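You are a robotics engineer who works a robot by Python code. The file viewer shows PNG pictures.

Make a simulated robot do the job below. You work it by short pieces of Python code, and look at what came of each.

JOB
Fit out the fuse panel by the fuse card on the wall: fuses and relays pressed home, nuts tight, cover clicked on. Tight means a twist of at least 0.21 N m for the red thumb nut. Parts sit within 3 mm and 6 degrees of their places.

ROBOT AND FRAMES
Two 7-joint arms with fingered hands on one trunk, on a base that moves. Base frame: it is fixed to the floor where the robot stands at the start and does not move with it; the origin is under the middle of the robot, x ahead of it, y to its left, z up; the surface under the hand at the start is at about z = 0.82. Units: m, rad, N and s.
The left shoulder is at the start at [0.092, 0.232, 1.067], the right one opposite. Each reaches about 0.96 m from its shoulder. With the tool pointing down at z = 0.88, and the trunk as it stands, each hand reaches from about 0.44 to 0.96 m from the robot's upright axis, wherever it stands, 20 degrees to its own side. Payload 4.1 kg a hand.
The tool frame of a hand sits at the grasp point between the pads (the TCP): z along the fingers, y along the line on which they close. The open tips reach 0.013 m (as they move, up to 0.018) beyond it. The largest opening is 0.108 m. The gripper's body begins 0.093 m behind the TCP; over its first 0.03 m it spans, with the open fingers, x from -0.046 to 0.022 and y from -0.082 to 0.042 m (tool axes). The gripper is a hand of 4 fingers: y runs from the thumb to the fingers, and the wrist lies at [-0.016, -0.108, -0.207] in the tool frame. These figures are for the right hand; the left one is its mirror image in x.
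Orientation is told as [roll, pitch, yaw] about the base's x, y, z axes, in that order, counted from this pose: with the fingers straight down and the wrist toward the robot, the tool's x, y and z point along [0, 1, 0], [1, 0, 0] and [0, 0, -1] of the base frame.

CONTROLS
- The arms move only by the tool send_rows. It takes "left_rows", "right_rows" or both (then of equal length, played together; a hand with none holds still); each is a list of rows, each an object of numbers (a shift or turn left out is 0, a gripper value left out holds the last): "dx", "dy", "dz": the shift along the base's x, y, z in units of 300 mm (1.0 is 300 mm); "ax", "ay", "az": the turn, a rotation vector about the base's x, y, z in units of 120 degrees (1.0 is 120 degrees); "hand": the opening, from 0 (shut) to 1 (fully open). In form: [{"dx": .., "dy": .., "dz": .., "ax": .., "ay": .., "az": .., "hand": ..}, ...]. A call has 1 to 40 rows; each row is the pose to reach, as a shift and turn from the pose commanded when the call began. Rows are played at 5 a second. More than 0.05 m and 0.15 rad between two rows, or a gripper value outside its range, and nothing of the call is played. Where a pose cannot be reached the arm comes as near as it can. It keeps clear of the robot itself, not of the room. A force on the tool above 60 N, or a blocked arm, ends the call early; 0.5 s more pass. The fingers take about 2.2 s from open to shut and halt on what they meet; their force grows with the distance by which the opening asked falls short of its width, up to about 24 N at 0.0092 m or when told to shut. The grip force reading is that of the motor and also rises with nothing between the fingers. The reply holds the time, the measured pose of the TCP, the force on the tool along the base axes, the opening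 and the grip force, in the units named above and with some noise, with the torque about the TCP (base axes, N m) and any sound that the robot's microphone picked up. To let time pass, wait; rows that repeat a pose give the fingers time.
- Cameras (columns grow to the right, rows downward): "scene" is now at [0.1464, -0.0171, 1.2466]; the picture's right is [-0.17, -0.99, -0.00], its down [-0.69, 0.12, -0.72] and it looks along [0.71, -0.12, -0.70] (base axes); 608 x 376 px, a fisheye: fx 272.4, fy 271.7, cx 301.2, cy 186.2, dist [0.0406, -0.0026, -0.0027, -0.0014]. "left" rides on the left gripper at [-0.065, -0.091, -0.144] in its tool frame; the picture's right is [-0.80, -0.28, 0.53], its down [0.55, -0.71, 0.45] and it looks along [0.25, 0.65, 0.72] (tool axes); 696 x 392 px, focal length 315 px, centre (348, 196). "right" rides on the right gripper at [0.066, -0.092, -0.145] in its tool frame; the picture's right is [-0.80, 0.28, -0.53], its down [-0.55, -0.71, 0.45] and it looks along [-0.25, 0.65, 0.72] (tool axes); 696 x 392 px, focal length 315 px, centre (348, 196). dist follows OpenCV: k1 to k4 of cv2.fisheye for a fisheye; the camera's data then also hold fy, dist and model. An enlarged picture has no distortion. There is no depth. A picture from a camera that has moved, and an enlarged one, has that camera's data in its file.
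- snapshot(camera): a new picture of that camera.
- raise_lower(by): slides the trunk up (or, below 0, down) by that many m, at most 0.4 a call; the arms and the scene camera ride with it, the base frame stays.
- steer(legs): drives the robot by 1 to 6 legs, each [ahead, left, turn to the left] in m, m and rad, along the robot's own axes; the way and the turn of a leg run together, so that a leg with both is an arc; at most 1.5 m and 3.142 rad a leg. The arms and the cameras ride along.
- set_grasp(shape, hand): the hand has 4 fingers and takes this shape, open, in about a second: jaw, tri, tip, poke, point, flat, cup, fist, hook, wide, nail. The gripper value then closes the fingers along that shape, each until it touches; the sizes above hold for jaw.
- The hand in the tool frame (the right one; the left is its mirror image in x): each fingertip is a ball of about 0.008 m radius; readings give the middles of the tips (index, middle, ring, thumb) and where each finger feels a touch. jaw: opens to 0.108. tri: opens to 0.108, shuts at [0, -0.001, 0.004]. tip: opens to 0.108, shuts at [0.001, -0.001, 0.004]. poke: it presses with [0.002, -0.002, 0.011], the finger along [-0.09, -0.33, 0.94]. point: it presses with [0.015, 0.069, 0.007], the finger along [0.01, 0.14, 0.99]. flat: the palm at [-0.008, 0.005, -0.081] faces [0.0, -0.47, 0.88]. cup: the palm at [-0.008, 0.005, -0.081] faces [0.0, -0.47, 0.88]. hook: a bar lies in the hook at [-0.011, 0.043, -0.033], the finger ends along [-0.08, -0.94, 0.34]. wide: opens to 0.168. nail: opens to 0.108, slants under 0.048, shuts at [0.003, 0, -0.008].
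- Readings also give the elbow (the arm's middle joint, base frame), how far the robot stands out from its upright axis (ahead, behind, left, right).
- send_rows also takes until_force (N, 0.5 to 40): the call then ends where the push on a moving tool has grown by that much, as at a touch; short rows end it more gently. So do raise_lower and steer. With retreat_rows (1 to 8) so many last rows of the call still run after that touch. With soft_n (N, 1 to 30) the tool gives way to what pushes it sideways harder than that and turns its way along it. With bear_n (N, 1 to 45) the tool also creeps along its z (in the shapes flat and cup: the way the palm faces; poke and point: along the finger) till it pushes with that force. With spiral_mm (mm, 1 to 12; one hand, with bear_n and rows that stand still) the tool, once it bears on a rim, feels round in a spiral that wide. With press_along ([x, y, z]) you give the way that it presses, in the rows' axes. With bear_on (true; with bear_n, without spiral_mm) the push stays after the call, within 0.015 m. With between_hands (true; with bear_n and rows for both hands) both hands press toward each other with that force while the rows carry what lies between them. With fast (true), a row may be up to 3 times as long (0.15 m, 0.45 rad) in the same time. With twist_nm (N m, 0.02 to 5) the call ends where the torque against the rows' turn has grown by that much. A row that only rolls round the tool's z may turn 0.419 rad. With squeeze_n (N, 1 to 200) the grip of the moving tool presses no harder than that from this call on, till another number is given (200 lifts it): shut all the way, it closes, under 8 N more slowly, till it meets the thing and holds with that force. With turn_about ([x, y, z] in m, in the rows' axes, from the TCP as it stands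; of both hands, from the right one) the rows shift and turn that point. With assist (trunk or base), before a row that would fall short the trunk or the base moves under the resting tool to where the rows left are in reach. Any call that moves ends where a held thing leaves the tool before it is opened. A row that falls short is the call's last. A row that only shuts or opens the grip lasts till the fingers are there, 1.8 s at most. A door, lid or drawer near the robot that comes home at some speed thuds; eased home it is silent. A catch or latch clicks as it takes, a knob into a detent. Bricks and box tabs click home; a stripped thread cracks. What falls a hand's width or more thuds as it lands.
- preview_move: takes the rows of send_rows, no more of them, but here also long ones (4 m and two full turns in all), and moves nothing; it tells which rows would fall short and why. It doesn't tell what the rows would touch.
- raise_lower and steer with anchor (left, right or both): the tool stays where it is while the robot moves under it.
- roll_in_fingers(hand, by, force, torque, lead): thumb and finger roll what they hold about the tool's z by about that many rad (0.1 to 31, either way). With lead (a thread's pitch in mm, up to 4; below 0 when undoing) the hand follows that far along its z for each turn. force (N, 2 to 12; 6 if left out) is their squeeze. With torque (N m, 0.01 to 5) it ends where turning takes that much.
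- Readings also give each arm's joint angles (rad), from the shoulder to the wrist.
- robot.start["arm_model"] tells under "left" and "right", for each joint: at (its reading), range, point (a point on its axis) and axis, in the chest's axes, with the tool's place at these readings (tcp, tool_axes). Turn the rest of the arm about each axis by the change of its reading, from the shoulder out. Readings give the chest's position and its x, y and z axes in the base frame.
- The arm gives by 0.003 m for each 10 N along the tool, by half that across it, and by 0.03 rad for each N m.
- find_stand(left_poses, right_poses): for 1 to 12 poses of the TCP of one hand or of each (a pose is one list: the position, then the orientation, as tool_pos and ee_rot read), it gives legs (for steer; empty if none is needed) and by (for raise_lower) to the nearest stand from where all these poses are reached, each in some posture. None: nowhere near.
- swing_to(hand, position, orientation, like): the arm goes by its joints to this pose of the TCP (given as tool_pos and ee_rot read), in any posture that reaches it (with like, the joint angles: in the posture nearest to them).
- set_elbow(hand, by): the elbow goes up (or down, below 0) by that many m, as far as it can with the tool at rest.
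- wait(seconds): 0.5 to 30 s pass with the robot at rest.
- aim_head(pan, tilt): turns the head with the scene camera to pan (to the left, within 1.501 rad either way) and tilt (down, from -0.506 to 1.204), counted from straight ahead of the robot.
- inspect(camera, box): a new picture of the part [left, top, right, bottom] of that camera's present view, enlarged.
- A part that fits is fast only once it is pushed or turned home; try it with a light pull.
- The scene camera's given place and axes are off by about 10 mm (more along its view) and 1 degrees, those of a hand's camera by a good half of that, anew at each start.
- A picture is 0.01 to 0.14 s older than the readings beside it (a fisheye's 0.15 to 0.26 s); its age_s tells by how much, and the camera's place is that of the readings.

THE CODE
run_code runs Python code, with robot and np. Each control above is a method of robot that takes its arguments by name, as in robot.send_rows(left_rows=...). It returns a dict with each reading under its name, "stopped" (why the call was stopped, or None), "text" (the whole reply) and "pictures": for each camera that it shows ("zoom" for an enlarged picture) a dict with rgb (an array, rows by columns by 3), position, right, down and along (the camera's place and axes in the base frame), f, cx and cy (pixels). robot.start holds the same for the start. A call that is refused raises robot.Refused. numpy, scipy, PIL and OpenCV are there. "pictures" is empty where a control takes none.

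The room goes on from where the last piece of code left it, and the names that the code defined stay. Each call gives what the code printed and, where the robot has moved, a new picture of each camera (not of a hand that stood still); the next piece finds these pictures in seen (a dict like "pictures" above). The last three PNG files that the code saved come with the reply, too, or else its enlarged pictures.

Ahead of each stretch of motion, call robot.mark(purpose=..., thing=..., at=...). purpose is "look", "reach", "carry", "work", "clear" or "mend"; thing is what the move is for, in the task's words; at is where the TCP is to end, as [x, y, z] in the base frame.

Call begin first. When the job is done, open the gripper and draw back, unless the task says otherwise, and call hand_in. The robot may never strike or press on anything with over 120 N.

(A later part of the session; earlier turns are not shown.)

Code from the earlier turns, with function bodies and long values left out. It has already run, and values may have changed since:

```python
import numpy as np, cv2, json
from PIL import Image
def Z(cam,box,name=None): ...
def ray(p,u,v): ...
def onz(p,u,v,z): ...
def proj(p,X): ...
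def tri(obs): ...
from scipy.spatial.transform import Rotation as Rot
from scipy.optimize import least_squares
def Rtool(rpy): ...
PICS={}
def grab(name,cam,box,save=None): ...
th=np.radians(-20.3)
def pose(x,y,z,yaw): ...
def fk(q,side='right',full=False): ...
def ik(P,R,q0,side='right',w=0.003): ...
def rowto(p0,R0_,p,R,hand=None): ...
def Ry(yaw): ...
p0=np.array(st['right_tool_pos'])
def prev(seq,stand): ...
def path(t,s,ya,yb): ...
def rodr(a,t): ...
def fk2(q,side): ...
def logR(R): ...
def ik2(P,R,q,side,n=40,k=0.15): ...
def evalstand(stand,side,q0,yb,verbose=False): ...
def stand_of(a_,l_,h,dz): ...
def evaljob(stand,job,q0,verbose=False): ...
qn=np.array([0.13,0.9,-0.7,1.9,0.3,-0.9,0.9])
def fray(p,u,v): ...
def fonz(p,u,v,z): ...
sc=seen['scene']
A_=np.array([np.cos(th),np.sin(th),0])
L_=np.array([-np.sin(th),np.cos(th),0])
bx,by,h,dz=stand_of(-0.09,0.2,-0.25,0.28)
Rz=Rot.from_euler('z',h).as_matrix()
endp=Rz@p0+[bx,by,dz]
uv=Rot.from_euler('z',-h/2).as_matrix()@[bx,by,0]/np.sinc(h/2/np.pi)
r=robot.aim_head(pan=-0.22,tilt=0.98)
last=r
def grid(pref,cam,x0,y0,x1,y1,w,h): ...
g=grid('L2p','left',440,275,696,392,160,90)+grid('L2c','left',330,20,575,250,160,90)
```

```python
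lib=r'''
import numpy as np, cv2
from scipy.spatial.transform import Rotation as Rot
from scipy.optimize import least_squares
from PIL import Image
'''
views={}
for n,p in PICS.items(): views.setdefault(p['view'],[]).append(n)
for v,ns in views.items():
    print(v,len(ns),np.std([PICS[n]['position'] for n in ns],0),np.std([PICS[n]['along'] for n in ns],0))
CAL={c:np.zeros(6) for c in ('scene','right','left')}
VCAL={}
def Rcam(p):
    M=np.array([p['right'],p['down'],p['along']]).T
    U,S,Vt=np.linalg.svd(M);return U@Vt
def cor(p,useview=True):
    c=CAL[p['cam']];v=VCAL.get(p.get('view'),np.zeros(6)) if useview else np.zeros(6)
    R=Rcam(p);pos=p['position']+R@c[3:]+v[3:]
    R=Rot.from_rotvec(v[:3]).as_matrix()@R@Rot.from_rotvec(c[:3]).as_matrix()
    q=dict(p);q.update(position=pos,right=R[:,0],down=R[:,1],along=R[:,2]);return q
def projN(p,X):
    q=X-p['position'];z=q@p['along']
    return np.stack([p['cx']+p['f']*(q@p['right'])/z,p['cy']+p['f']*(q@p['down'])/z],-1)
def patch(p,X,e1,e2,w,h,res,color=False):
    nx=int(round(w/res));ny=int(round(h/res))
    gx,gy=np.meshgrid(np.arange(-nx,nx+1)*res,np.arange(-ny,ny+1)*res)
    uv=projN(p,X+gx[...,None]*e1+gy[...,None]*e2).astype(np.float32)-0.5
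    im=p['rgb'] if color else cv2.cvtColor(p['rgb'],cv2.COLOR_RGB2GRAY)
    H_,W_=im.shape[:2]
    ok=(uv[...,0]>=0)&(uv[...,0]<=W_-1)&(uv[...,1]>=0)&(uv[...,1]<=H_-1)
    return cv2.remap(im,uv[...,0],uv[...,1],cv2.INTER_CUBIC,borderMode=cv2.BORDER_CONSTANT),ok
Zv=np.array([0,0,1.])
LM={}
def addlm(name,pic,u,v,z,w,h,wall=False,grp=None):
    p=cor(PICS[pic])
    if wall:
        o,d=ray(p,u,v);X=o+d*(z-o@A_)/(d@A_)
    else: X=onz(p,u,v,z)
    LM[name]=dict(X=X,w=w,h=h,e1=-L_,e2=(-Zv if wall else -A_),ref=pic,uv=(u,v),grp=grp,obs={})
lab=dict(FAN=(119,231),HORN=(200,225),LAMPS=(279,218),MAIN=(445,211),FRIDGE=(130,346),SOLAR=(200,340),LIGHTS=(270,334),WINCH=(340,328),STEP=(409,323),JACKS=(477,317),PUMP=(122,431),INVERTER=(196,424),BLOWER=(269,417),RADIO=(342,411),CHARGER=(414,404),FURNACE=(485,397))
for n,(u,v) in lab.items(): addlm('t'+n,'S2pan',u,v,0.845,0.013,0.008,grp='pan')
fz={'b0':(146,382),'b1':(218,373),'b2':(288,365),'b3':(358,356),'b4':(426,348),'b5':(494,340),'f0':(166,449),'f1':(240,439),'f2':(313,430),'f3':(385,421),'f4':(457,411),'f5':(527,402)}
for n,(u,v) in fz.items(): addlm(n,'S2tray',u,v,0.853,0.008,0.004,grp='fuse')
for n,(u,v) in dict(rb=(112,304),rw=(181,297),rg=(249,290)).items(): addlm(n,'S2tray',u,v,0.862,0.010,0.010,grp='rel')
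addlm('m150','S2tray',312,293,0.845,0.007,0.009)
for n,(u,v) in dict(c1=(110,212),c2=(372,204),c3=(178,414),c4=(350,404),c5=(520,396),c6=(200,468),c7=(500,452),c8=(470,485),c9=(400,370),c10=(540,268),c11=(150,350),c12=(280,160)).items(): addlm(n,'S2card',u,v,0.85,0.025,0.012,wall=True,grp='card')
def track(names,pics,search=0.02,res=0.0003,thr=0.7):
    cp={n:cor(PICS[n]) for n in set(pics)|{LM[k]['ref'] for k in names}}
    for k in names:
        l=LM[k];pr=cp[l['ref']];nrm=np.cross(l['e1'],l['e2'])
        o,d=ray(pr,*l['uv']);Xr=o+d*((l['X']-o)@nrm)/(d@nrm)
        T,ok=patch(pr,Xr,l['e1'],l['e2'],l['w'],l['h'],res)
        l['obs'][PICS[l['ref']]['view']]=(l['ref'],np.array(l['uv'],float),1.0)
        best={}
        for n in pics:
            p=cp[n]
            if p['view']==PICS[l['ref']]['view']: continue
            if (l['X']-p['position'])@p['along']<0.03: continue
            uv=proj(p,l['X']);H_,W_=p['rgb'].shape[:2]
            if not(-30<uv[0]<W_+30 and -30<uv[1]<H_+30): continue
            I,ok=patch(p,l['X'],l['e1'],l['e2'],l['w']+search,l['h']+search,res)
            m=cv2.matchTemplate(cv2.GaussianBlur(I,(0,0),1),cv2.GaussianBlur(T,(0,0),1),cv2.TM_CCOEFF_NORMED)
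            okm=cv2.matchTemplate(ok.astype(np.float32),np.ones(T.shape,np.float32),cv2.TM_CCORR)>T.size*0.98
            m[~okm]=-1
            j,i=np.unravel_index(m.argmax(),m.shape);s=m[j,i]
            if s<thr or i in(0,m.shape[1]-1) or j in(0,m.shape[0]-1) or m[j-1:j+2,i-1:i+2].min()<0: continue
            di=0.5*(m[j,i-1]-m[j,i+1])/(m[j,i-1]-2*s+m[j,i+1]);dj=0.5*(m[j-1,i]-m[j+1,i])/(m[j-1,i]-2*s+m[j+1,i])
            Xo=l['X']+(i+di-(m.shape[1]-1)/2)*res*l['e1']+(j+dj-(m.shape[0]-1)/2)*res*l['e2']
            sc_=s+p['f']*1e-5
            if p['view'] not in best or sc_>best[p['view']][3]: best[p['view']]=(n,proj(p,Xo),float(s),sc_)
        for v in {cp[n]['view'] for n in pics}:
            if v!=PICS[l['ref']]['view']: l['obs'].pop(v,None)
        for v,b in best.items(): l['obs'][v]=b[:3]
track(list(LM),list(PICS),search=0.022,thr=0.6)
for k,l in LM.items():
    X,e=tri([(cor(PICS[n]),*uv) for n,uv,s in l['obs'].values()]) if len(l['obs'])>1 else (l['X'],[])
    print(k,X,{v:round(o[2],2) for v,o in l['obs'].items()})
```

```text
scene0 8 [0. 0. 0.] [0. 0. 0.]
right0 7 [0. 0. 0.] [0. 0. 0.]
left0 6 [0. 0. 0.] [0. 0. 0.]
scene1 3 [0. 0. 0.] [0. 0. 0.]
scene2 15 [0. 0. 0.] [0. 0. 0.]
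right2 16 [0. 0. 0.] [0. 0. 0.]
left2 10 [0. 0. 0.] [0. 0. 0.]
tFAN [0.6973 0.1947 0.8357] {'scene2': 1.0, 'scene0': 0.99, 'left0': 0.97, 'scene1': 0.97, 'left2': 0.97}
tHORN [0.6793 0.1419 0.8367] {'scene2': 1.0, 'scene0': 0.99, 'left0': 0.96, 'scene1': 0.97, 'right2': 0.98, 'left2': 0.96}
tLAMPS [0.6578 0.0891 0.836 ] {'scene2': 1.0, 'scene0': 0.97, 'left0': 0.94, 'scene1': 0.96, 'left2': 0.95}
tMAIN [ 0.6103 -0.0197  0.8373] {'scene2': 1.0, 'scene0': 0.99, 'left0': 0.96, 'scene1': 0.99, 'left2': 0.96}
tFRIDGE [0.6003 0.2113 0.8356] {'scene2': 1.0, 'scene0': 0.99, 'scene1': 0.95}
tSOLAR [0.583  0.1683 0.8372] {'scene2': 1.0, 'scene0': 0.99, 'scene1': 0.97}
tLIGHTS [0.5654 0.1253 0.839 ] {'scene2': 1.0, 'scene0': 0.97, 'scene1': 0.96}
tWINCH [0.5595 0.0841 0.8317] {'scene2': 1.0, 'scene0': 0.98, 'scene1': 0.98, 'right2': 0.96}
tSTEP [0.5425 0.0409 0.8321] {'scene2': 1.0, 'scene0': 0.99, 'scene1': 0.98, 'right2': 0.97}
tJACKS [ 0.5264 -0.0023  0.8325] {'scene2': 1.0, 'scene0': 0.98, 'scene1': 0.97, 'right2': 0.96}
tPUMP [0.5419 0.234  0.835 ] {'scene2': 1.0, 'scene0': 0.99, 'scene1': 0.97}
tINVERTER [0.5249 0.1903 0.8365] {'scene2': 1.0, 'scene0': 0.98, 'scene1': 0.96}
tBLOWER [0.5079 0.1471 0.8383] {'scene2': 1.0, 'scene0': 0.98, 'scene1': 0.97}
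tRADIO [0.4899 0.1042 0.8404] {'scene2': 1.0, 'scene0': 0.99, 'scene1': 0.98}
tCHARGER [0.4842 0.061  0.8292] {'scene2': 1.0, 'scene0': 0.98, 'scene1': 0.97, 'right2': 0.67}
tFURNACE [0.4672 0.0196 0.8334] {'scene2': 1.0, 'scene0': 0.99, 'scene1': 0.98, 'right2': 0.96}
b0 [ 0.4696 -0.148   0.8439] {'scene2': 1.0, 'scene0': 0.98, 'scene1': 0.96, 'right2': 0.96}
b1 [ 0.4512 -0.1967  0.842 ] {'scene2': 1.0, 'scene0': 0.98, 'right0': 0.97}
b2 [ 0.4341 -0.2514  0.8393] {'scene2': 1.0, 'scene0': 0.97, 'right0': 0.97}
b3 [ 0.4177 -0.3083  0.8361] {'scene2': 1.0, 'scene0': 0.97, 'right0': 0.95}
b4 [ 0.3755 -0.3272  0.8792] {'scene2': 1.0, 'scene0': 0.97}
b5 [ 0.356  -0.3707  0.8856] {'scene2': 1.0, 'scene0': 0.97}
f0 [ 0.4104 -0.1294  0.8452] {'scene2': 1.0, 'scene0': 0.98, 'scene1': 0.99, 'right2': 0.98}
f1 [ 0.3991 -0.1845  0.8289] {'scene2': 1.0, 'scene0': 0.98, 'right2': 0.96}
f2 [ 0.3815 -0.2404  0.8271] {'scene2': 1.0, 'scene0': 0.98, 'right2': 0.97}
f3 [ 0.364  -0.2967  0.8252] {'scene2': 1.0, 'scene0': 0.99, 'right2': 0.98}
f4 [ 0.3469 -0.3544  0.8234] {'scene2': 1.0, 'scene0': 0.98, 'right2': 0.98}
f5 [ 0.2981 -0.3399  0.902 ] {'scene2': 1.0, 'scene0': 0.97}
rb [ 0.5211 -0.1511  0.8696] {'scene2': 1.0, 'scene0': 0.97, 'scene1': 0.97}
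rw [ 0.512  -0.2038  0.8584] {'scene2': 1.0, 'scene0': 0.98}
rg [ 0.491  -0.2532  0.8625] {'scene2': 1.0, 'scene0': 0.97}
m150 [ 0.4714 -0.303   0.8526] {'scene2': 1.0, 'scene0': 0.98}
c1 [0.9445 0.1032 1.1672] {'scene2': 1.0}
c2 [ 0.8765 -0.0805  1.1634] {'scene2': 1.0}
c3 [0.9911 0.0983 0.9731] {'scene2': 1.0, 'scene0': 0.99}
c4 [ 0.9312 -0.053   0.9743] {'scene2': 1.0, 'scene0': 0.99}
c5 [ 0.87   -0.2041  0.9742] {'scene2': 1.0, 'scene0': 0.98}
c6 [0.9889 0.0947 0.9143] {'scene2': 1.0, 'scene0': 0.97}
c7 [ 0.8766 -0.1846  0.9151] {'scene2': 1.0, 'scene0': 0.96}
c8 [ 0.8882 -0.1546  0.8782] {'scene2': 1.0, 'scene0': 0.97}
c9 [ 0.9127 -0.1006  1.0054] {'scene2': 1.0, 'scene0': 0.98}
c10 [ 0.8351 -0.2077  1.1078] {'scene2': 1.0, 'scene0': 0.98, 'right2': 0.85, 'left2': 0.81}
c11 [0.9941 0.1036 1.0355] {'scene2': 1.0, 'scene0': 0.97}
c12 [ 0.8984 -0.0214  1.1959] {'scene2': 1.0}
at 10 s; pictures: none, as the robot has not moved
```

```python
EXTRA=[]  # (pic, u, v, X known, sigma m)
def BA(verbose=True,skip=()):
    names=[k for k,l in LM.items() if len(l['obs'])>1]
    vs=sorted({v for k in names for v in LM[k]['obs']}-set(skip));cams=['scene','right','left']
    ob=[(i,v,PICS[n],uv) for i,k in enumerate(names) for v,(n,uv,s) in LM[k]['obs'].items() if v not in skip]
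    ii=np.array([o[0] for o in ob]);vi=np.array([vs.index(o[1]) for o in ob])
    xy=np.array([[(o[3][0]-o[2]['cx'])/o[2]['f'],(o[3][1]-o[2]['cy'])/o[2]['f']] for o in ob])
    sg=np.array([max(0.6/o[2]['f'],0.0001/np.linalg.norm(LM[names[o[0]]]['X']-o[2]['position'])) for o in ob])
    vp={o[1]:o[2] for o in ob};VR=np.array([Rcam(vp[v]) for v in vs]);VP=np.array([vp[v]['position'] for v in vs]);vc=np.array([cams.index(vp[v]['cam']) for v in vs])
    old=np.array([v in('scene0','scene1','right0','left0') for v in vs])
    grp={g:np.array([i for i,k in enumerate(names) if LM[k]['grp']==g]) for g in('pan','fuse','rel')}
    nv=len(vs)
    def un(x): return x[:18].reshape(3,6),x[18:18+6*nv].reshape(nv,6),x[18+6*nv:].reshape(-1,3)
    def f(x):
        c,v,X=un(x)
        R=Rot.from_rotvec(v[:,:3]).as_matrix()@VR@Rot.from_rotvec(c[vc,:3]).as_matrix()
        P=VP+np.einsum('nij,nj->ni',VR,c[vc,3:])+v[:,3:]
        q=np.einsum('nji,nj->ni',R[vi],X[ii]-P[vi])
        r=(q[:,:2]/q[:,2:]-xy)/sg[:,None]
        r=r/np.sqrt(np.sqrt(1+(r**2).sum(1,keepdims=True)/4))
        out=[r.ravel(),(c[0]/[.015,.015,.015,.008,.008,.012]),(c[1:]/[.01,.01,.01,.005,.005,.006]).ravel(),(v/np.array([VS,VS,VS,VT,VT,VT])/np.where(old,2,1)[:,None]).ravel()]
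        for g,ix in grp.items():
            if len(ix): out.append((X[ix,2]-X[ix,2].mean())/(0.0001 if g=='pan' else 0.0003))
        for pic,u,vv,Xk,s in EXTRA:
            p=PICS[pic];R_=Rcam(p);cc=c[cams.index(p['cam'])];qq=(R_@Rot.from_rotvec(cc[:3]).as_matrix()).T@(Xk-p['position']-R_@cc[3:])
            out.append((qq[:2]-qq[2]*np.array([(u-p['cx'])/p['f'],(vv-p['cy'])/p['f']]))/s)
        return np.concatenate(out)
    x0=np.r_[np.concatenate([CAL[c] for c in cams]),np.concatenate([VCAL.get(v,np.zeros(6)) for v in vs]),np.concatenate([LM[k]['X'] for k in names])]
    s=least_squares(f,x0,x_scale=0.001,max_nfev=30)
    c,v,X=un(s.x)
    for i,k in enumerate(cams): CAL[k]=c[i].copy()
    for i,k in enumerate(vs): VCAL[k]=v[i].copy()
    for i,k in enumerate(names): LM[k]['X']=X[i].copy()
    if verbose:
        sd=np.sqrt(np.diag(np.linalg.inv(s.jac.T@s.jac)));cs,vsd,Xs=un(sd)
        r=np.linalg.norm(s.fun[:2*len(ob)].reshape(-1,2),axis=1)
        print('n',len(ob),'rms',np.sqrt((r**2).mean()).round(2),'worst',[(names[ob[j][0]],ob[j][1],round(r[j],1)) for j in np.argsort(-r)[:4]])
        for i,k in enumerate(cams): print(k,c[i],'+-',cs[i])
        if verbose>1:
            for i,k in enumerate(vs): print(k,v[i])
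        print('sdX',Xs.mean(0),{g:round(X[ix,2].mean(),4) for g,ix in grp.items() if len(ix)})
VS,VT=0.001,0.0004
BA(False)
for it in range(2):
    track(list(LM),list(PICS),search=0.008,thr=0.8);BA(2*it)
for k,l in LM.items(): print(k,l['X'],round(l['X']@A_,4),round(l['X']@L_,4),len(l['obs']))
```

```text
n 161 rms 0.16 worst [('tRADIO', 'scene1', np.float64(0.5)), ('tCHARGER', 'scene2', np.float64(0.4)), ('tRADIO', 'scene0', np.float64(0.4)), ('tFURNACE', 'scene2', np.float64(0.4))]
scene [ 0.0143  0.0023 -0.0061  0.0003 -0.008  -0.0054] +- [0.0015 0.002  0.003  0.0009 0.0019 0.0026]
right [ 0.0014 -0.0025  0.0038  0.0015  0.0034  0.0013] +- [0.0021 0.0025 0.0031 0.0018 0.0019 0.0027]
left [ 0.0009  0.0006 -0.0029  0.0001 -0.0059  0.0051] +- [0.0031 0.0022 0.0027 0.0021 0.002  0.0026]
left0 [ 0.0001 -0.0012 -0.0004  0.0003 -0.0001  0.0001]
left2 [ 0.      0.0003  0.0001 -0.      0.     -0.    ]
right0 [ 0.0002 -0.0011 -0.0005  0.0004  0.      0.0002]
right2 [ 0.0001  0.0003  0.0001 -0.0001 -0.     -0.0001]
scene0 [-0.0003  0.0004 -0.0015 -0.0002 -0.0002  0.0002]
scene1 [ 0.0008  0.0003 -0.003  -0.0001  0.0001  0.    ]
scene2 [-0.0001  0.      0.0011  0.      0.     -0.    ]
sdX [0.0014 0.0017 0.0033] {'pan': np.float64(0.8524), 'fuse': np.float64(0.8626), 'rel': np.float64(0.8655)}
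tFAN [0.7019 0.1906 0.8524] 0.5922 0.4223 5
tHORN [0.6822 0.1382 0.8524] 0.5919 0.3663 6
tLAMPS [0.6638 0.0864 0.8524] 0.5926 0.3113 6
tMAIN [ 0.6182 -0.0212  0.8524] 0.5872 0.1946 6
tFRIDGE [0.6053 0.2102 0.8524] 0.4948 0.4071 3
tSOLAR [0.5897 0.1677 0.8524] 0.4949 0.3619 3
tLIGHTS [0.574  0.1249 0.8524] 0.495 0.3163 3
tWINCH [0.5581 0.0818 0.8524] 0.495 0.2703 4
tSTEP [0.5417 0.0393 0.8524] 0.4944 0.2248 4
tJACKS [ 0.5262 -0.0032  0.8524] 0.4946 0.1795 4
tPUMP [0.5459 0.2321 0.8524] 0.4315 0.4071 3
tINVERTER [0.5304 0.1892 0.8524] 0.4318 0.3614 3
tBLOWER [0.5151 0.1465 0.8524] 0.4323 0.3161 3
tRADIO [0.4989 0.1037 0.8524] 0.4319 0.2703 3
tCHARGER [0.4834 0.0608 0.8524] 0.4323 0.2247 3
tFURNACE [0.4683 0.0182 0.8524] 0.4329 0.1795 4
b0 [ 0.4713 -0.147   0.8626] 0.493 0.0256 4
b1 [ 0.4542 -0.2011  0.8626] 0.4958 -0.031 4
b2 [ 0.4367 -0.2539  0.8626] 0.4977 -0.0866 4
b3 [ 0.42   -0.3079  0.8626] 0.5007 -0.1431 4
b4 [ 0.4028 -0.3606  0.8626] 0.5029 -0.1984 3
b5 [ 0.3855 -0.4138  0.8626] 0.5051 -0.2544 3
f0 [ 0.4133 -0.129   0.8626] 0.4324 0.0225 4
f1 [ 0.3967 -0.1824  0.8626] 0.4354 -0.0334 3
f2 [ 0.3795 -0.2354  0.8626] 0.4376 -0.0891 3
f3 [ 0.3624 -0.2884  0.8626] 0.4399 -0.1448 3
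f4 [ 0.3458 -0.3427  0.8626] 0.4432 -0.2014 3
f5 [ 0.3289 -0.3957  0.8626] 0.4457 -0.257 3
rb [ 0.5472 -0.1609  0.8655] 0.5691 0.039 5
rw [ 0.5291 -0.2144  0.8655] 0.5706 -0.0176 4
rg [ 0.5111 -0.2678  0.8655] 0.5723 -0.0738 4
m150 [ 0.4948 -0.3229  0.8505] 0.5761 -0.1312 4
c1 [0.9445 0.1032 1.1672] 0.85 0.4245 1
c2 [ 0.8765 -0.0805  1.1634] 0.85 0.2285 1
c3 [0.9982 0.0956 0.9925] 0.903 0.436 4
c4 [ 0.9419 -0.0563  0.9931] 0.903 0.2739 5
c5 [ 0.8852 -0.2098  0.9917] 0.903 0.1103 5
c6 [0.9966 0.0914 0.9338] 0.9029 0.4315 5
c7 [ 0.8923 -0.1906  0.9319] 0.903 0.1308 6
c8 [ 0.9035 -0.1604  0.895 ] 0.903 0.163 6
c9 [ 0.9242 -0.1041  1.0242] 0.903 0.223 5
c10 [ 0.8284 -0.2009  1.1326] 0.8466 0.099 1
c11 [1.0004 0.1016 1.0549] 0.903 0.4423 4
c12 [ 0.8984 -0.0214  1.1959] 0.85 0.2916 1
at 10 s; pictures: none, as the robot has not moved
```

```python
from PIL import ImageDraw
def W(a,l,z): return a*A_+l*L_+z*Zv
def AL(X): return np.array([X@A_,X@L_,X[2]])
def top(pics,a,l,z,w,h,res,name=None,gridmm=10,marks=()):
    acc=None
    for n in pics:
        p=cor(PICS[n]) if isinstance(n,str) else n
        I,ok=patch(p,W(a,l,z),-L_,-A_,w,h,res,True)
        if acc is None: acc=np.zeros(I.shape,np.uint8);done=np.zeros(ok.shape,bool)
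        m=ok&~done;acc[m]=I[m];done|=ok
    im=Image.fromarray(acc);d=ImageDraw.Draw(im);cy,cx=(acc.shape[0]-1)/2,(acc.shape[1]-1)/2
    if gridmm:
        g=gridmm/1000
        for k in range(int(np.ceil((l-w)/g)),int((l+w)/g)+1):
            x=cx-(k*g-l)/res;d.line([x,0,x,8],fill=(255,0,0));d.text((x+2,8),'%d'%round(k*gridmm),fill=(255,0,0))
        for k in range(int(np.ceil((a-h)/g)),int((a+h)/g)+1):
            y=cy-(k*g-a)/res;d.line([0,y,8,y],fill=(255,0,0));d.text((10,y-5),'%d'%round(k*gridmm),fill=(255,0,0))
    for ma,ml in marks:
        x=cx-(ml-l)/res;y=cy-(ma-a)/res;d.line([x-6,y,x+6,y],fill=(255,0,255));d.line([x,y-6,x,y+6],fill=(255,0,255))
    if name: im.save(name)
    return acc
zp=LM['tMAIN']['X'][2];zf=LM['b0']['X'][2]
top(['s2','s1'],0.53,0.295,zp,0.18,0.14,0.0003,'a.png',20)
top(['s3','s4'],0.52,-0.115,zf,0.18,0.12,0.0003,'b.png',20)
top([n for n in PICS if n.startswith('R2t')],0.52,-0.115,zf,0.18,0.12,0.0003,'c.png',20);
```

```text
at 10 s; pictures: a.png, b.png, c.png
```

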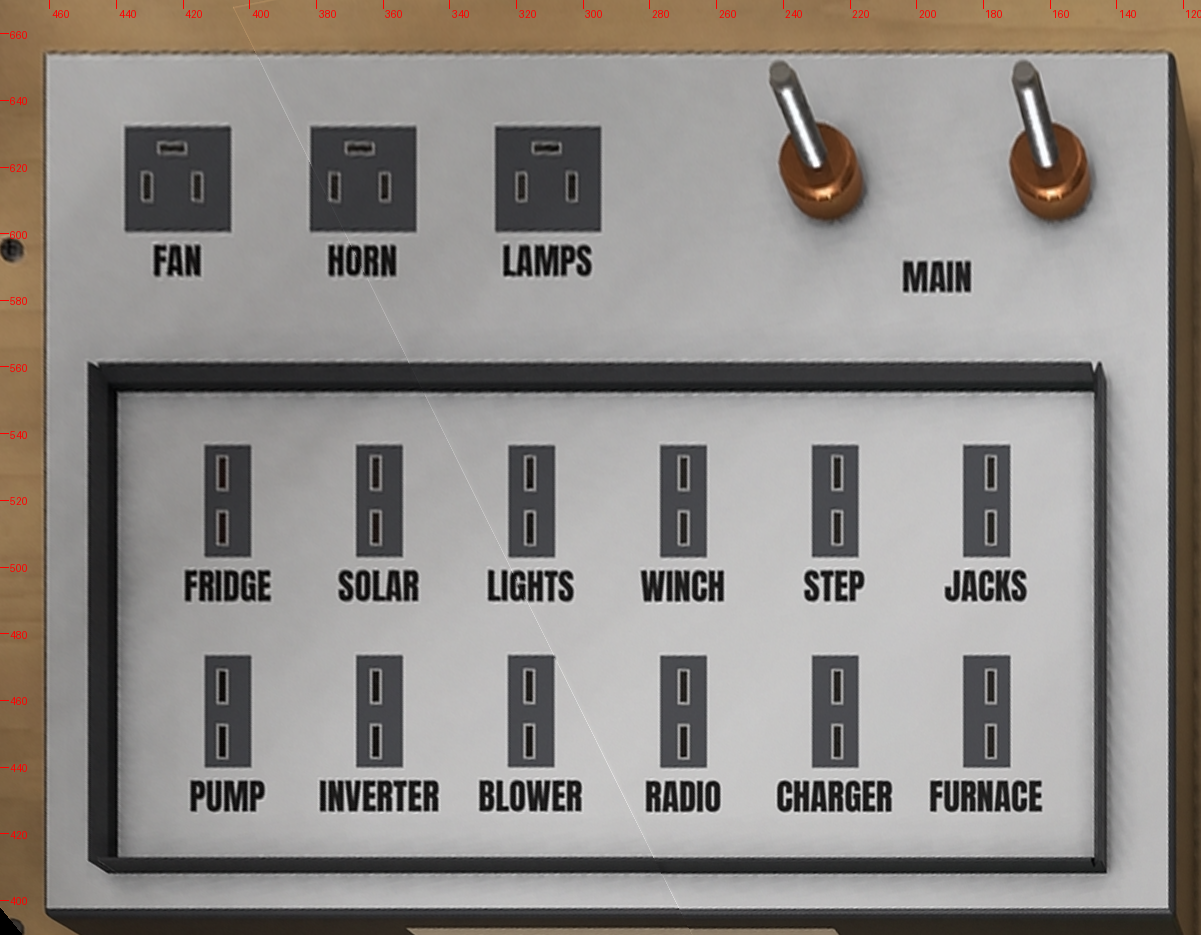

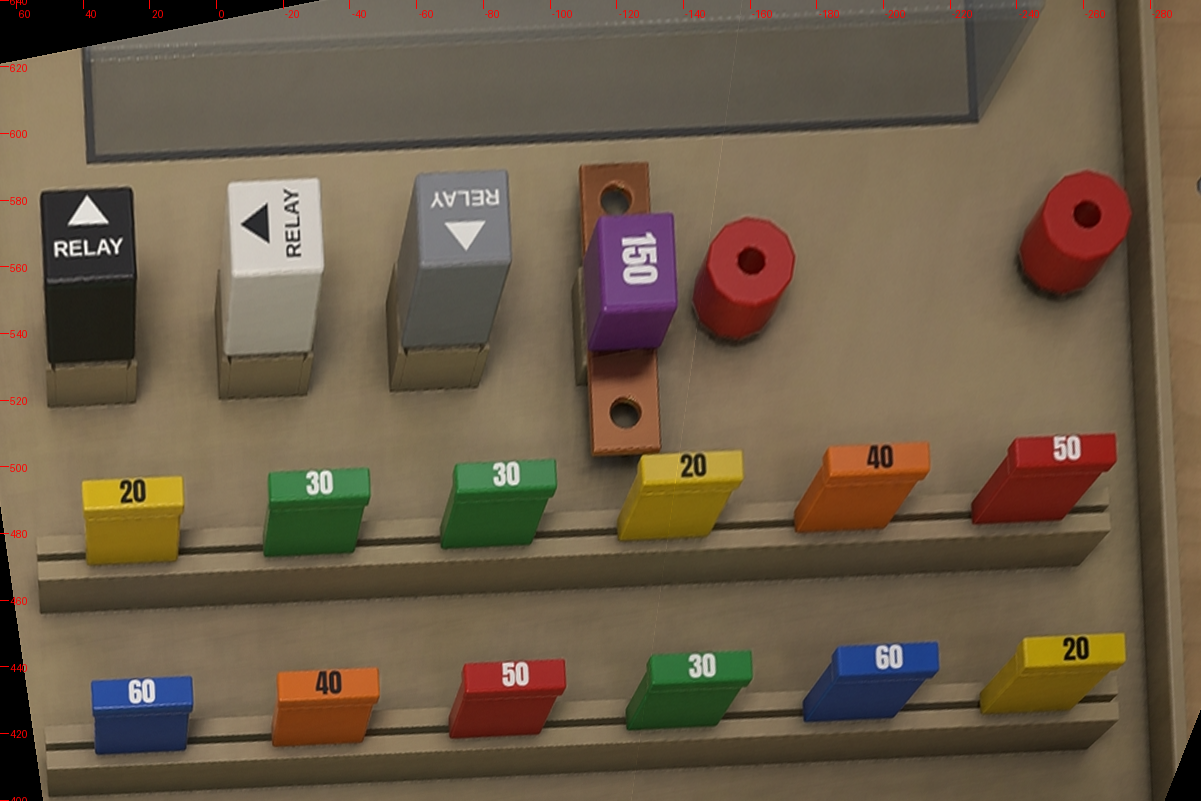

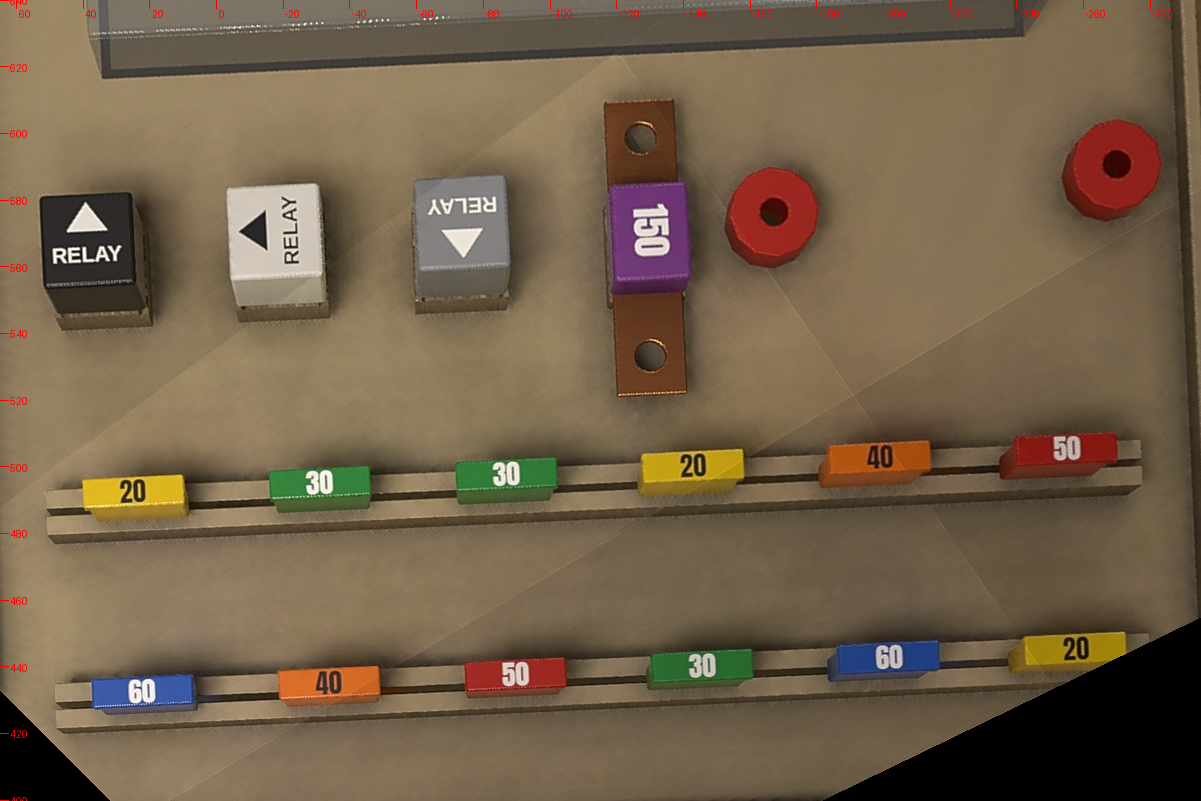

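```python
TR=np.radians(2.65)   # tray turn against the table
def upd(r):
    global last
    if 'right_tool_pos' in r: last=r
    return r
def cur(side='right'): return np.array(last[side+'_tool_pos']),Rtool(last[side+'_ee_rot'])
def show(r=None,side='right'):
    r=r or last
    print('t',r['t'],'AL',AL(np.array(r[side+'_tool_pos'])),'rot',np.round(np.degrees(np.array(r[side+'_ee_rot'])-[0,0,th]),2),'F',r[side+'_ft_force'],'M',r[side+'_moment'],'w',r[side+'_gripper_width'],'gf',r[side+'_grip_force'],'q',r[side+'_joint angles'],'stop',r['stopped'])
    known=('t:','left_','right_tool','right_ee','right_ft_force:','right_moment','right_gr','right_shape','right_fingertips','right_joint','right_elbow','trunk','robot x','stands','chest','head')
    for ln in r['text'].split('\n'):
        if not ln.startswith(known): print('   >',ln)
def ikw(P,R,q0,side='right'):
    C=np.array(last['chest axes']).T;c=np.array(last['chest position'])
    return ik2(C.T@(P-c),C.T@R,q0,side,n=40)
def mark(purpose,thing,at): robot.mark(purpose=purpose,thing=thing,at=[float(x) for x in at])
X=LM['b1']['X'];tgt=X+[0,0,0.10]
q,e,m,s,pts=ikw(tgt,Ry(th+TR),qn);print(q,e,m,s)
mark('reach','30 A fuse for FRIDGE',tgt)
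r=upd(robot.set_grasp(shape='tri',hand='right'));print(r['right_fingertips'])
r=upd(robot.swing_to(hand='right',position=[float(x) for x in tgt],orientation=[0,0,float(th+TR)],like=[float(x) for x in q]));show()
```

```text
[ 0.3868  1.0403 -0.7622  2.2148  0.4081 -1.3202  1.1668] 6.866350197783356e-16 0.29848448833527863 0.12350394953023486
[[0.0097, 0.0612, 0.0037], [-0.0106, 0.0609, 0.0042], [-0.0274, -0.0085, -0.0574], [-0.0077, -0.0609, 0.002]]
t 16.6 AL [ 0.4952 -0.0301  0.9629] rot [-0.06 -0.17  2.82] F [0.1, 0.4, 0.7] M [0.0, -0.04, 0.0] w 0.1053 gf 0.1 q [0.367, 1.026, -0.735, 2.229, 0.4, -1.339, 1.15] stop None
at 17 s; pictures: scene, right
```

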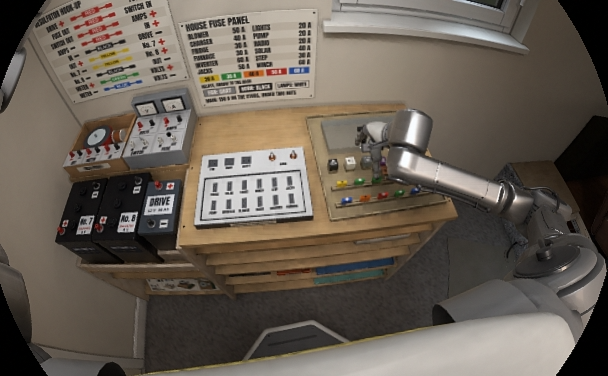

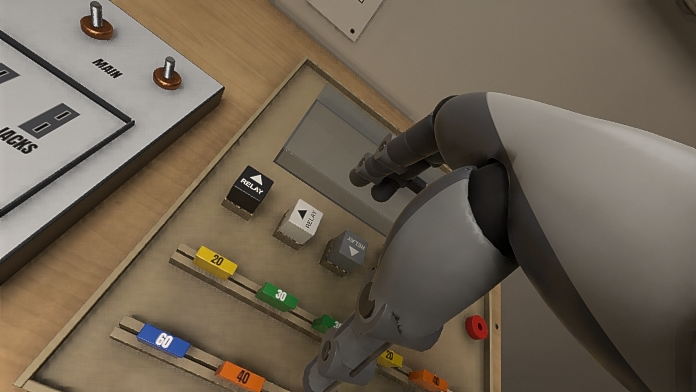

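```python
VN=[2]
def fproj(p,X):
    q=np.array(X)-p['position'];x,y,z=q@p['right'],q@p['down'],q@p['along'];r=np.hypot(x,y);t=np.arctan2(r,z);k=p['dist']
    td=t*(1+k[0]*t**2+k[1]*t**4+k[2]*t**6+k[3]*t**8)
    return np.array([p['cx']+p['f']*td*x/r,p['cy']+p['fy']*td*y/r])
def snap(cam):
    p=dict(robot.snapshot(camera=cam)['pictures'][cam]);p['cam']=cam;return p
def zoomat(cam,X,w,name=None,base=None):
    b=cor(base or snap(cam))
    if cam=='scene': u,v=fproj(b,X);h=w;W_,H_=608,376
    else: u,v=proj(b,X);h=w*392/696;W_,H_=696,392
    x0=np.clip(u-w/2,0,W_-w);y0=np.clip(v-h/2,0,H_-h)
    p=dict(Z(cam,[x0,y0,x0+w,y0+h],name));p['cam']=cam;return p
def look(names=None,cam='right',w=232,search=0.005,verbose=True,ba=True):
    VN[0]+=1;view=f'{cam}{VN[0]}';b=snap(cam);bc=cor(b);got=[];names=names or [k for k in LM if len(LM[k]['obs'])>1 and not LM[k].get('gone')]
    vis=[]
    for k in names:
        X=LM[k]['X']
        if (X-bc['position'])@bc['along']<0.05: continue
        u,v=proj(bc,X)
        if not(10<u<686 and 10<v<382): continue
        vis.append(k)
        if any(90<proj(cor(PICS[n]),X)[0]<606 and 80<proj(cor(PICS[n]),X)[1]<312 for n in got): continue
        p=zoomat(cam,X,w,base=b);p['view']=view;n=f'{view}_{len(got)}';PICS[n]=p;got.append(n)
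    track(vis,got,search=search,thr=0.88,res=0.0002)
    hit=[k for k in vis if view in LM[k]['obs']]
    print(view,len(got),'pics; matched',hit)
    if ba: BA(verbose)
    return got
g3=look()
for k in ('b0','b1','f0','tMAIN','tJACKS'): print(k,AL(LM[k]['X']))
print(VCAL['right3'])
top(g3,0.50,-0.01,LM['b0']['X'][2],0.08,0.09,0.0002,'a.png',10);
```

```text
right3 9 pics; matched ['tMAIN', 'b0', 'b1', 'b4', 'f0', 'f1', 'rb', 'rw', 'rg']
n 170 rms 0.16 worst [('tRADIO', 'scene1', np.float64(0.5)), ('tCHARGER', 'scene2', np.float64(0.4)), ('tMAIN', 'scene0', np.float64(0.4)), ('tRADIO', 'scene0', np.float64(0.4))]
scene [ 0.0139  0.0019 -0.0068  0.0001 -0.0084 -0.0055] +- [0.0013 0.0017 0.0024 0.0009 0.0019 0.0026]
right [ 0.0014 -0.0032  0.003   0.001   0.0029  0.0013] +- [0.0019 0.0017 0.0023 0.0017 0.0015 0.0025]
left [ 0.0001  0.0005 -0.0034 -0.0001 -0.0053  0.005 ] +- [0.0025 0.0021 0.0024 0.002  0.0019 0.0024]
sdX [0.0012 0.0013 0.003 ] {'pan': np.float64(0.8532), 'fuse': np.float64(0.8635), 'rel': np.float64(0.8663)}
b0 [0.4924 0.0263 0.8634]
b1 [ 0.4953 -0.0302  0.8634]
f0 [0.432  0.0231 0.8635]
tMAIN [0.5863 0.1951 0.8532]
tJACKS [0.494  0.18   0.8532]
[-0.0002  0.0002  0.      0.0001 -0.     -0.0002]
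at 17 s; pictures: a.png
```

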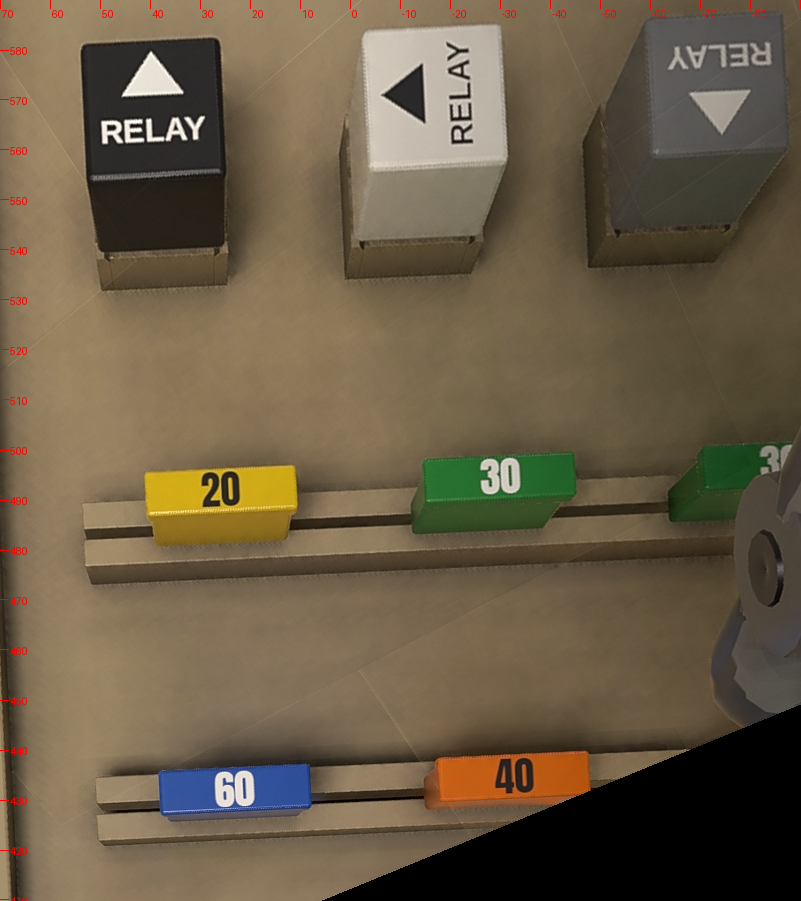

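```python
from scipy.interpolate import PchipInterpolator
def plan(way,side='right',vmax=0.04,wmax=0.13,nmin=3,hold=0):
    """way: list of (P,R,hand or None). smooth path from the present pose"""
    p0,R0_=cur(side)
    P=[p0]+[np.array(w[0]) for w in way];Rs=[R0_]+[w[1] for w in way]
    rv=[np.zeros(3)]
    for R in Rs[1:]:
        v=Rot.from_matrix(R@R0_.T).as_rotvec();n=np.linalg.norm(v)
        if n>1e-6:
            v2=v-2*np.pi*v/n
            if np.linalg.norm(v2-rv[-1])<np.linalg.norm(v-rv[-1]): v=v2
        rv.append(v)
    h0=HAND.get(side,1.0);hs=[h0]
    for w in way: hs.append(hs[-1] if w[2] is None else w[2])
    Y=np.c_[np.array(P)-p0,np.array(rv),hs]
    seg=[max(np.linalg.norm(Y[i+1,:3]-Y[i,:3])/(way[i][3] if len(way[i])>3 else vmax),np.linalg.norm(Y[i+1,3:6]-Y[i,3:6])/wmax,abs(hs[i+1]-hs[i])/0.1,0.3) for i in range(len(way))]
    T=np.r_[0,np.cumsum(seg)];f=PchipInterpolator(T,Y,axis=0)
    n=max(nmin,int(np.ceil(T[-1]))+1)
    while True:
        u=np.arange(n+1)/n;ra=min(0.5,1.5/n)
        s=np.where(u<ra,u**2/(2*ra),np.where(u>1-ra,1-ra-(1-u)**2/(2*ra),u-ra/2))/(1-ra)
        y=f(s*T[-1]);d=np.diff(y,axis=0)
        if np.linalg.norm(d[:,:3],axis=1).max()<0.049 and np.linalg.norm(d[:,3:6],axis=1).max()<0.147: break
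        n+=1
    rows=[]
    usehand=any(w[2] is not None for w in way)
    for k in y[1:]:
        r=dict(dx=k[0]/.3,dy=k[1]/.3,dz=k[2]/.3,ax=k[3]/np.radians(120),ay=k[4]/np.radians(120),az=k[5]/np.radians(120))
        if usehand: r['hand']=np.clip(k[6],0,1)
        rows.append({a:float(b) for a,b in r.items()})
    return rows+[rows[-1]]*hold,hs[-1]
HAND={'right':1.0,'left':1.0}
def go(way,side='right',vmax=0.04,wmax=0.13,nmin=3,hold=0,check=True,**kw):
    rows,h=plan(way,side,vmax,wmax,nmin,hold)
    if check:
        t=robot.preview_move(**{side+'_rows':rows})['text']
        if 'fall short' in t and 'would fall short' in t: print(t);raise RuntimeError('short')
    r=upd(robot.send_rows(**{side+'_rows':rows},**kw));HAND[side]=h;show(r,side);return r
def op(w): return w/0.108
X=LM['b1']['X'].copy();Rg=Ry(th+TR);G=X+[0,0,-0.004]
mark('reach','30 A fuse for FRIDGE',G)
go([(G+[0,0,0.035],Rg,op(0.036)),(G,Rg,op(0.028),0.015)])
print(last['right_fingertips'],AL(G))
p=zoomat('right',X,150,'a.png');p=zoomat('scene',X,60,'b.png')
```

```text
t 19.2 AL [ 0.4959 -0.0326  0.8587] rot [-0.17  0.11  2.71] F [0.5, -0.3, -0.2] M [-0.05, 0.03, -0.01] w 0.0288 gf 0.1 q [0.271, 0.916, -0.817, 2.014, 0.22, -1.143, 1.14] stop None
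   > right joints allow a turn about the tool's z of: [1.222, -1.047]
[[0.0091, 0.021, 0.0051], [-0.0089, 0.0219, 0.0038], [-0.0274, -0.0061, -0.0605], [-0.0008, -0.0222, 0.0034]] [ 0.4953 -0.0302  0.8594]
at 19 s; pictures: scene, right, a.png, b.png
```

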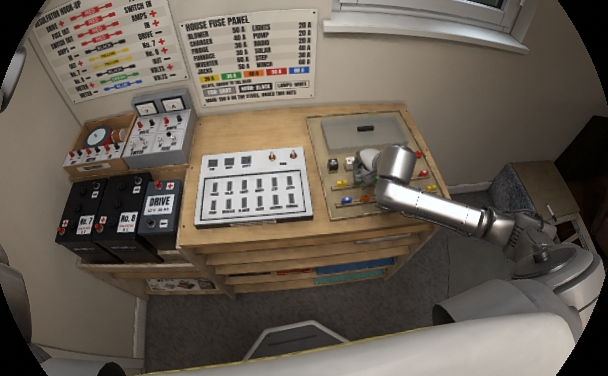

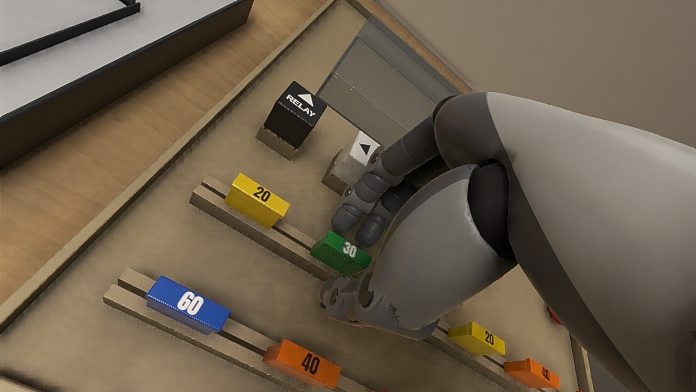

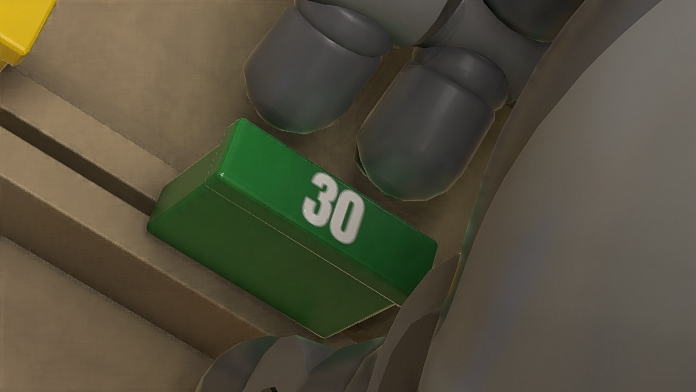

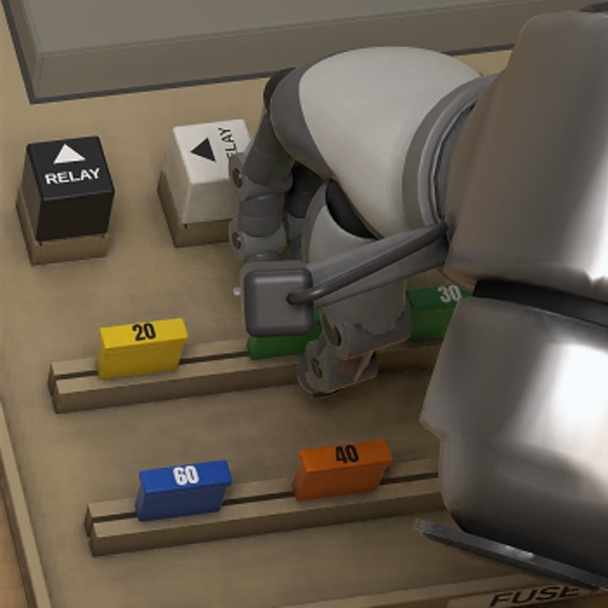

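```python
g4=look(['b0','b1','b3','b4','f0','f1','rb'])
print(VCAL['right4'],AL(LM['b1']['X']))
def tipsW(side='right'):
    P,R=cur(side);return np.array([P+R@np.array(t) for t in last[side+'_fingertips']])
def overlay(p,name,balls=(),lines=(),pts=(),scale=2,rad=0.008):
    pc=cor(p);im=Image.fromarray(p['rgb']).resize((p['rgb'].shape[1]*scale,p['rgb'].shape[0]*scale),Image.BICUBIC);d=ImageDraw.Draw(im)
    for B in balls:
        v=B-pc['position'];D=np.linalg.norm(v);v/=D;e1=np.cross(v,[0,0,1.]);e1/=np.linalg.norm(e1);e2=np.cross(v,e1)
        t=np.linspace(0,2*np.pi,50);uv=projN(pc,B+rad*(np.cos(t)[:,None]*e1+np.sin(t)[:,None]*e2))*scale
        d.line([tuple(x) for x in uv],fill=(255,255,0))
    for ln in lines:
        uv=projN(pc,np.array(ln))*scale;d.line([tuple(x) for x in uv],fill=(255,0,255))
    for X in pts:
        x,y=proj(pc,X)*scale;d.line([x-6,y,x+6,y],fill=(0,255,255));d.line([x,y-6,x,y+6],fill=(0,255,255))
    im.save(name)
p=zoomat('right',X+[0,0,-0.008],190);p['view']='right4';PICS['tips4']=p
overlay(p,'a.png',balls=tipsW())
```

```text
right4 7 pics; matched ['b0', 'b1', 'b3', 'b4', 'f0', 'f1', 'rb']
n 177 rms 0.18 worst [('tMAIN', 'scene0', np.float64(0.5)), ('tRADIO', 'scene1', np.float64(0.5)), ('tLAMPS', 'scene0', np.float64(0.4)), ('f1', 'scene0', np.float64(0.4))]
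scene [ 0.0133  0.0013 -0.0077  0.     -0.0085 -0.0054] +- [0.0013 0.0017 0.0024 0.0009 0.0019 0.0026]
right [ 0.0009 -0.0045  0.0014  0.0014  0.0021  0.0019] +- [0.0019 0.0014 0.0022 0.0016 0.0014 0.0024]
left [-0.0012  0.0002 -0.0041 -0.0005 -0.0051  0.0056] +- [0.0024 0.0021 0.0023 0.002  0.0018 0.0024]
sdX [0.0012 0.0012 0.003 ] {'pan': np.float64(0.8526), 'fuse': np.float64(0.8628), 'rel': np.float64(0.8657)}
[-0.0009 -0.0002  0.0001  0.0003 -0.0004  0.0003] [ 0.4955 -0.0299  0.8627]
at 19 s; pictures: a.png
```

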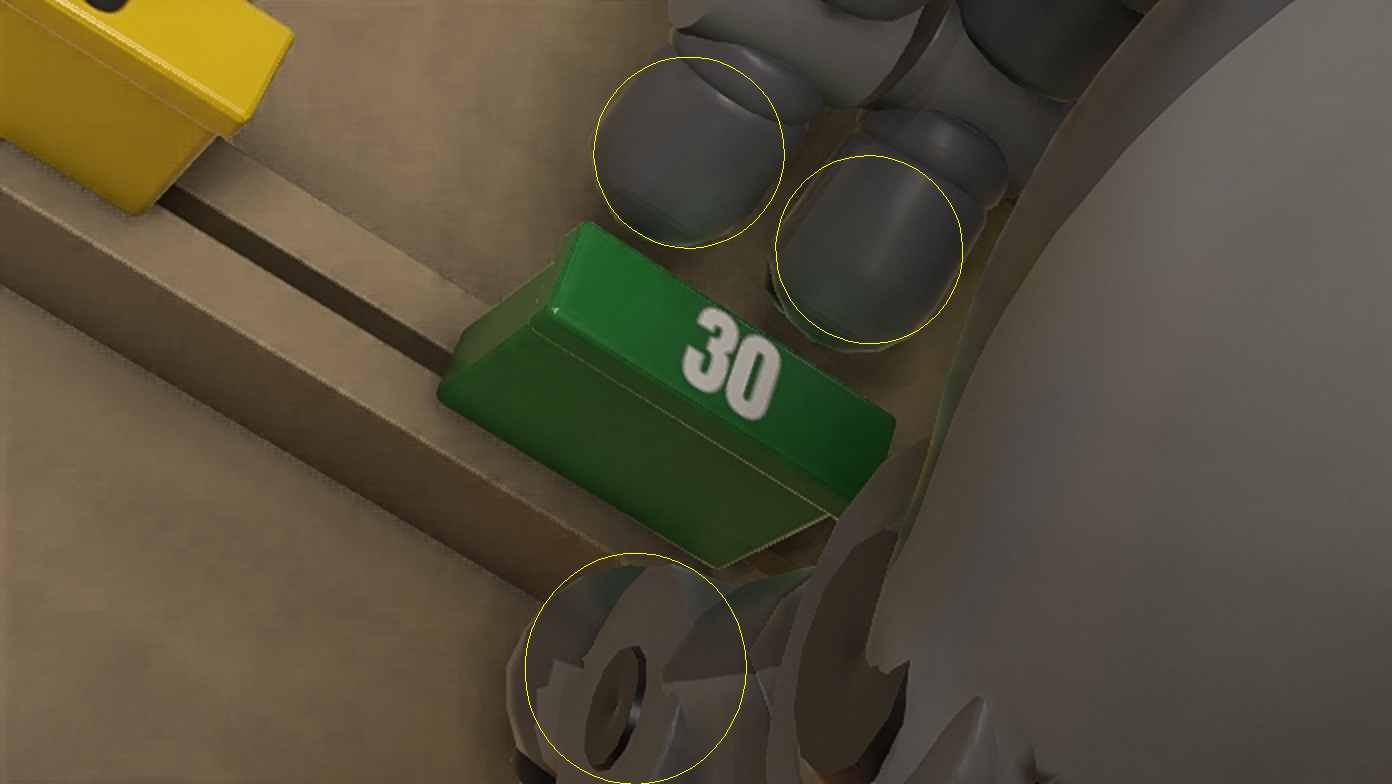

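```python
T_=tipsW()
EXTRA+= [('tips4',690/2,152/2,T_[0],0.0007),('tips4',868/2,256/2,T_[1],0.0007)]
BA();X=LM['b1']['X'].copy();G=X+[0,0,-0.004];print(AL(G))
def rows_to(P,R,hands,side='right',frac=None):
    p0,R0_=cur(side);out=[]
    for i,h in enumerate(hands):
        r=rowto(p0,R0_,P,R,h)
        if frac:
            for k in ('dx','dy','dz','ax','ay','az'): r[k]*=frac[min(i,len(frac)-1)]
        out.append(r)
    return out
def send(rows,side='right',**kw):
    r=upd(robot.send_rows(**{side+'_rows':rows},**kw))
    hs=[x['hand'] for x in rows if 'hand' in x]
    if hs: HAND[side]=hs[-1]
    show(r,side);return r
mark('reach','30 A fuse for FRIDGE',G)
send(rows_to(G,Rg,[op(0.02),0.0]),squeeze_n=20)
print(last['right_fingertips'])
p=zoomat('right',X+[0,0,-0.008],150,'a.png')
```

```text
n 177 rms 0.18 worst [('tMAIN', 'scene0', np.float64(0.5)), ('tRADIO', 'scene1', np.float64(0.4)), ('f1', 'scene0', np.float64(0.4)), ('tCHARGER', 'scene2', np.float64(0.4))]
scene [ 0.0133  0.0013 -0.0078  0.     -0.0092 -0.0063] +- [0.0013 0.0013 0.0018 0.0008 0.001  0.0014]
right [ 0.001  -0.0045  0.0014  0.0019  0.0015  0.0011] +- [0.0016 0.0013 0.0017 0.0005 0.0006 0.0015]
left [-0.0011  0.0002 -0.0041 -0.0011 -0.0056  0.0048] +- [0.0021 0.002  0.0019 0.0015 0.0014 0.0014]
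sdX [0.001  0.0009 0.0015] {'pan': np.float64(0.8538), 'fuse': np.float64(0.8639), 'rel': np.float64(0.8668)}
[ 0.4956 -0.0298  0.8599]
t 20.7 AL [ 0.4946 -0.0286  0.8604] rot [-0.06  0.11  2.71] F [3.5, -0.2, 0.0] M [0.02, -0.03, -0.01] w 0.0018 gf 20.6 q [0.276, 0.909, -0.819, 2.019, 0.216, -1.155, 1.141] stop None
   > right_touch: [[0.0094, 0.0029, 0.0051], [-0.0088, 0.0033, 0.0032], -, [0.0008, -0.0061, 0.0006]]
   > right joints allow a turn about the tool's z of: [1.222, -1.047]
[[0.0104, 0.0074, 0.0048], [-0.0096, 0.0083, 0.0044], [-0.0275, -0.0081, -0.0617], [0.0004, -0.0107, 0.0038]]
at 21 s; pictures: scene, right, a.png
```

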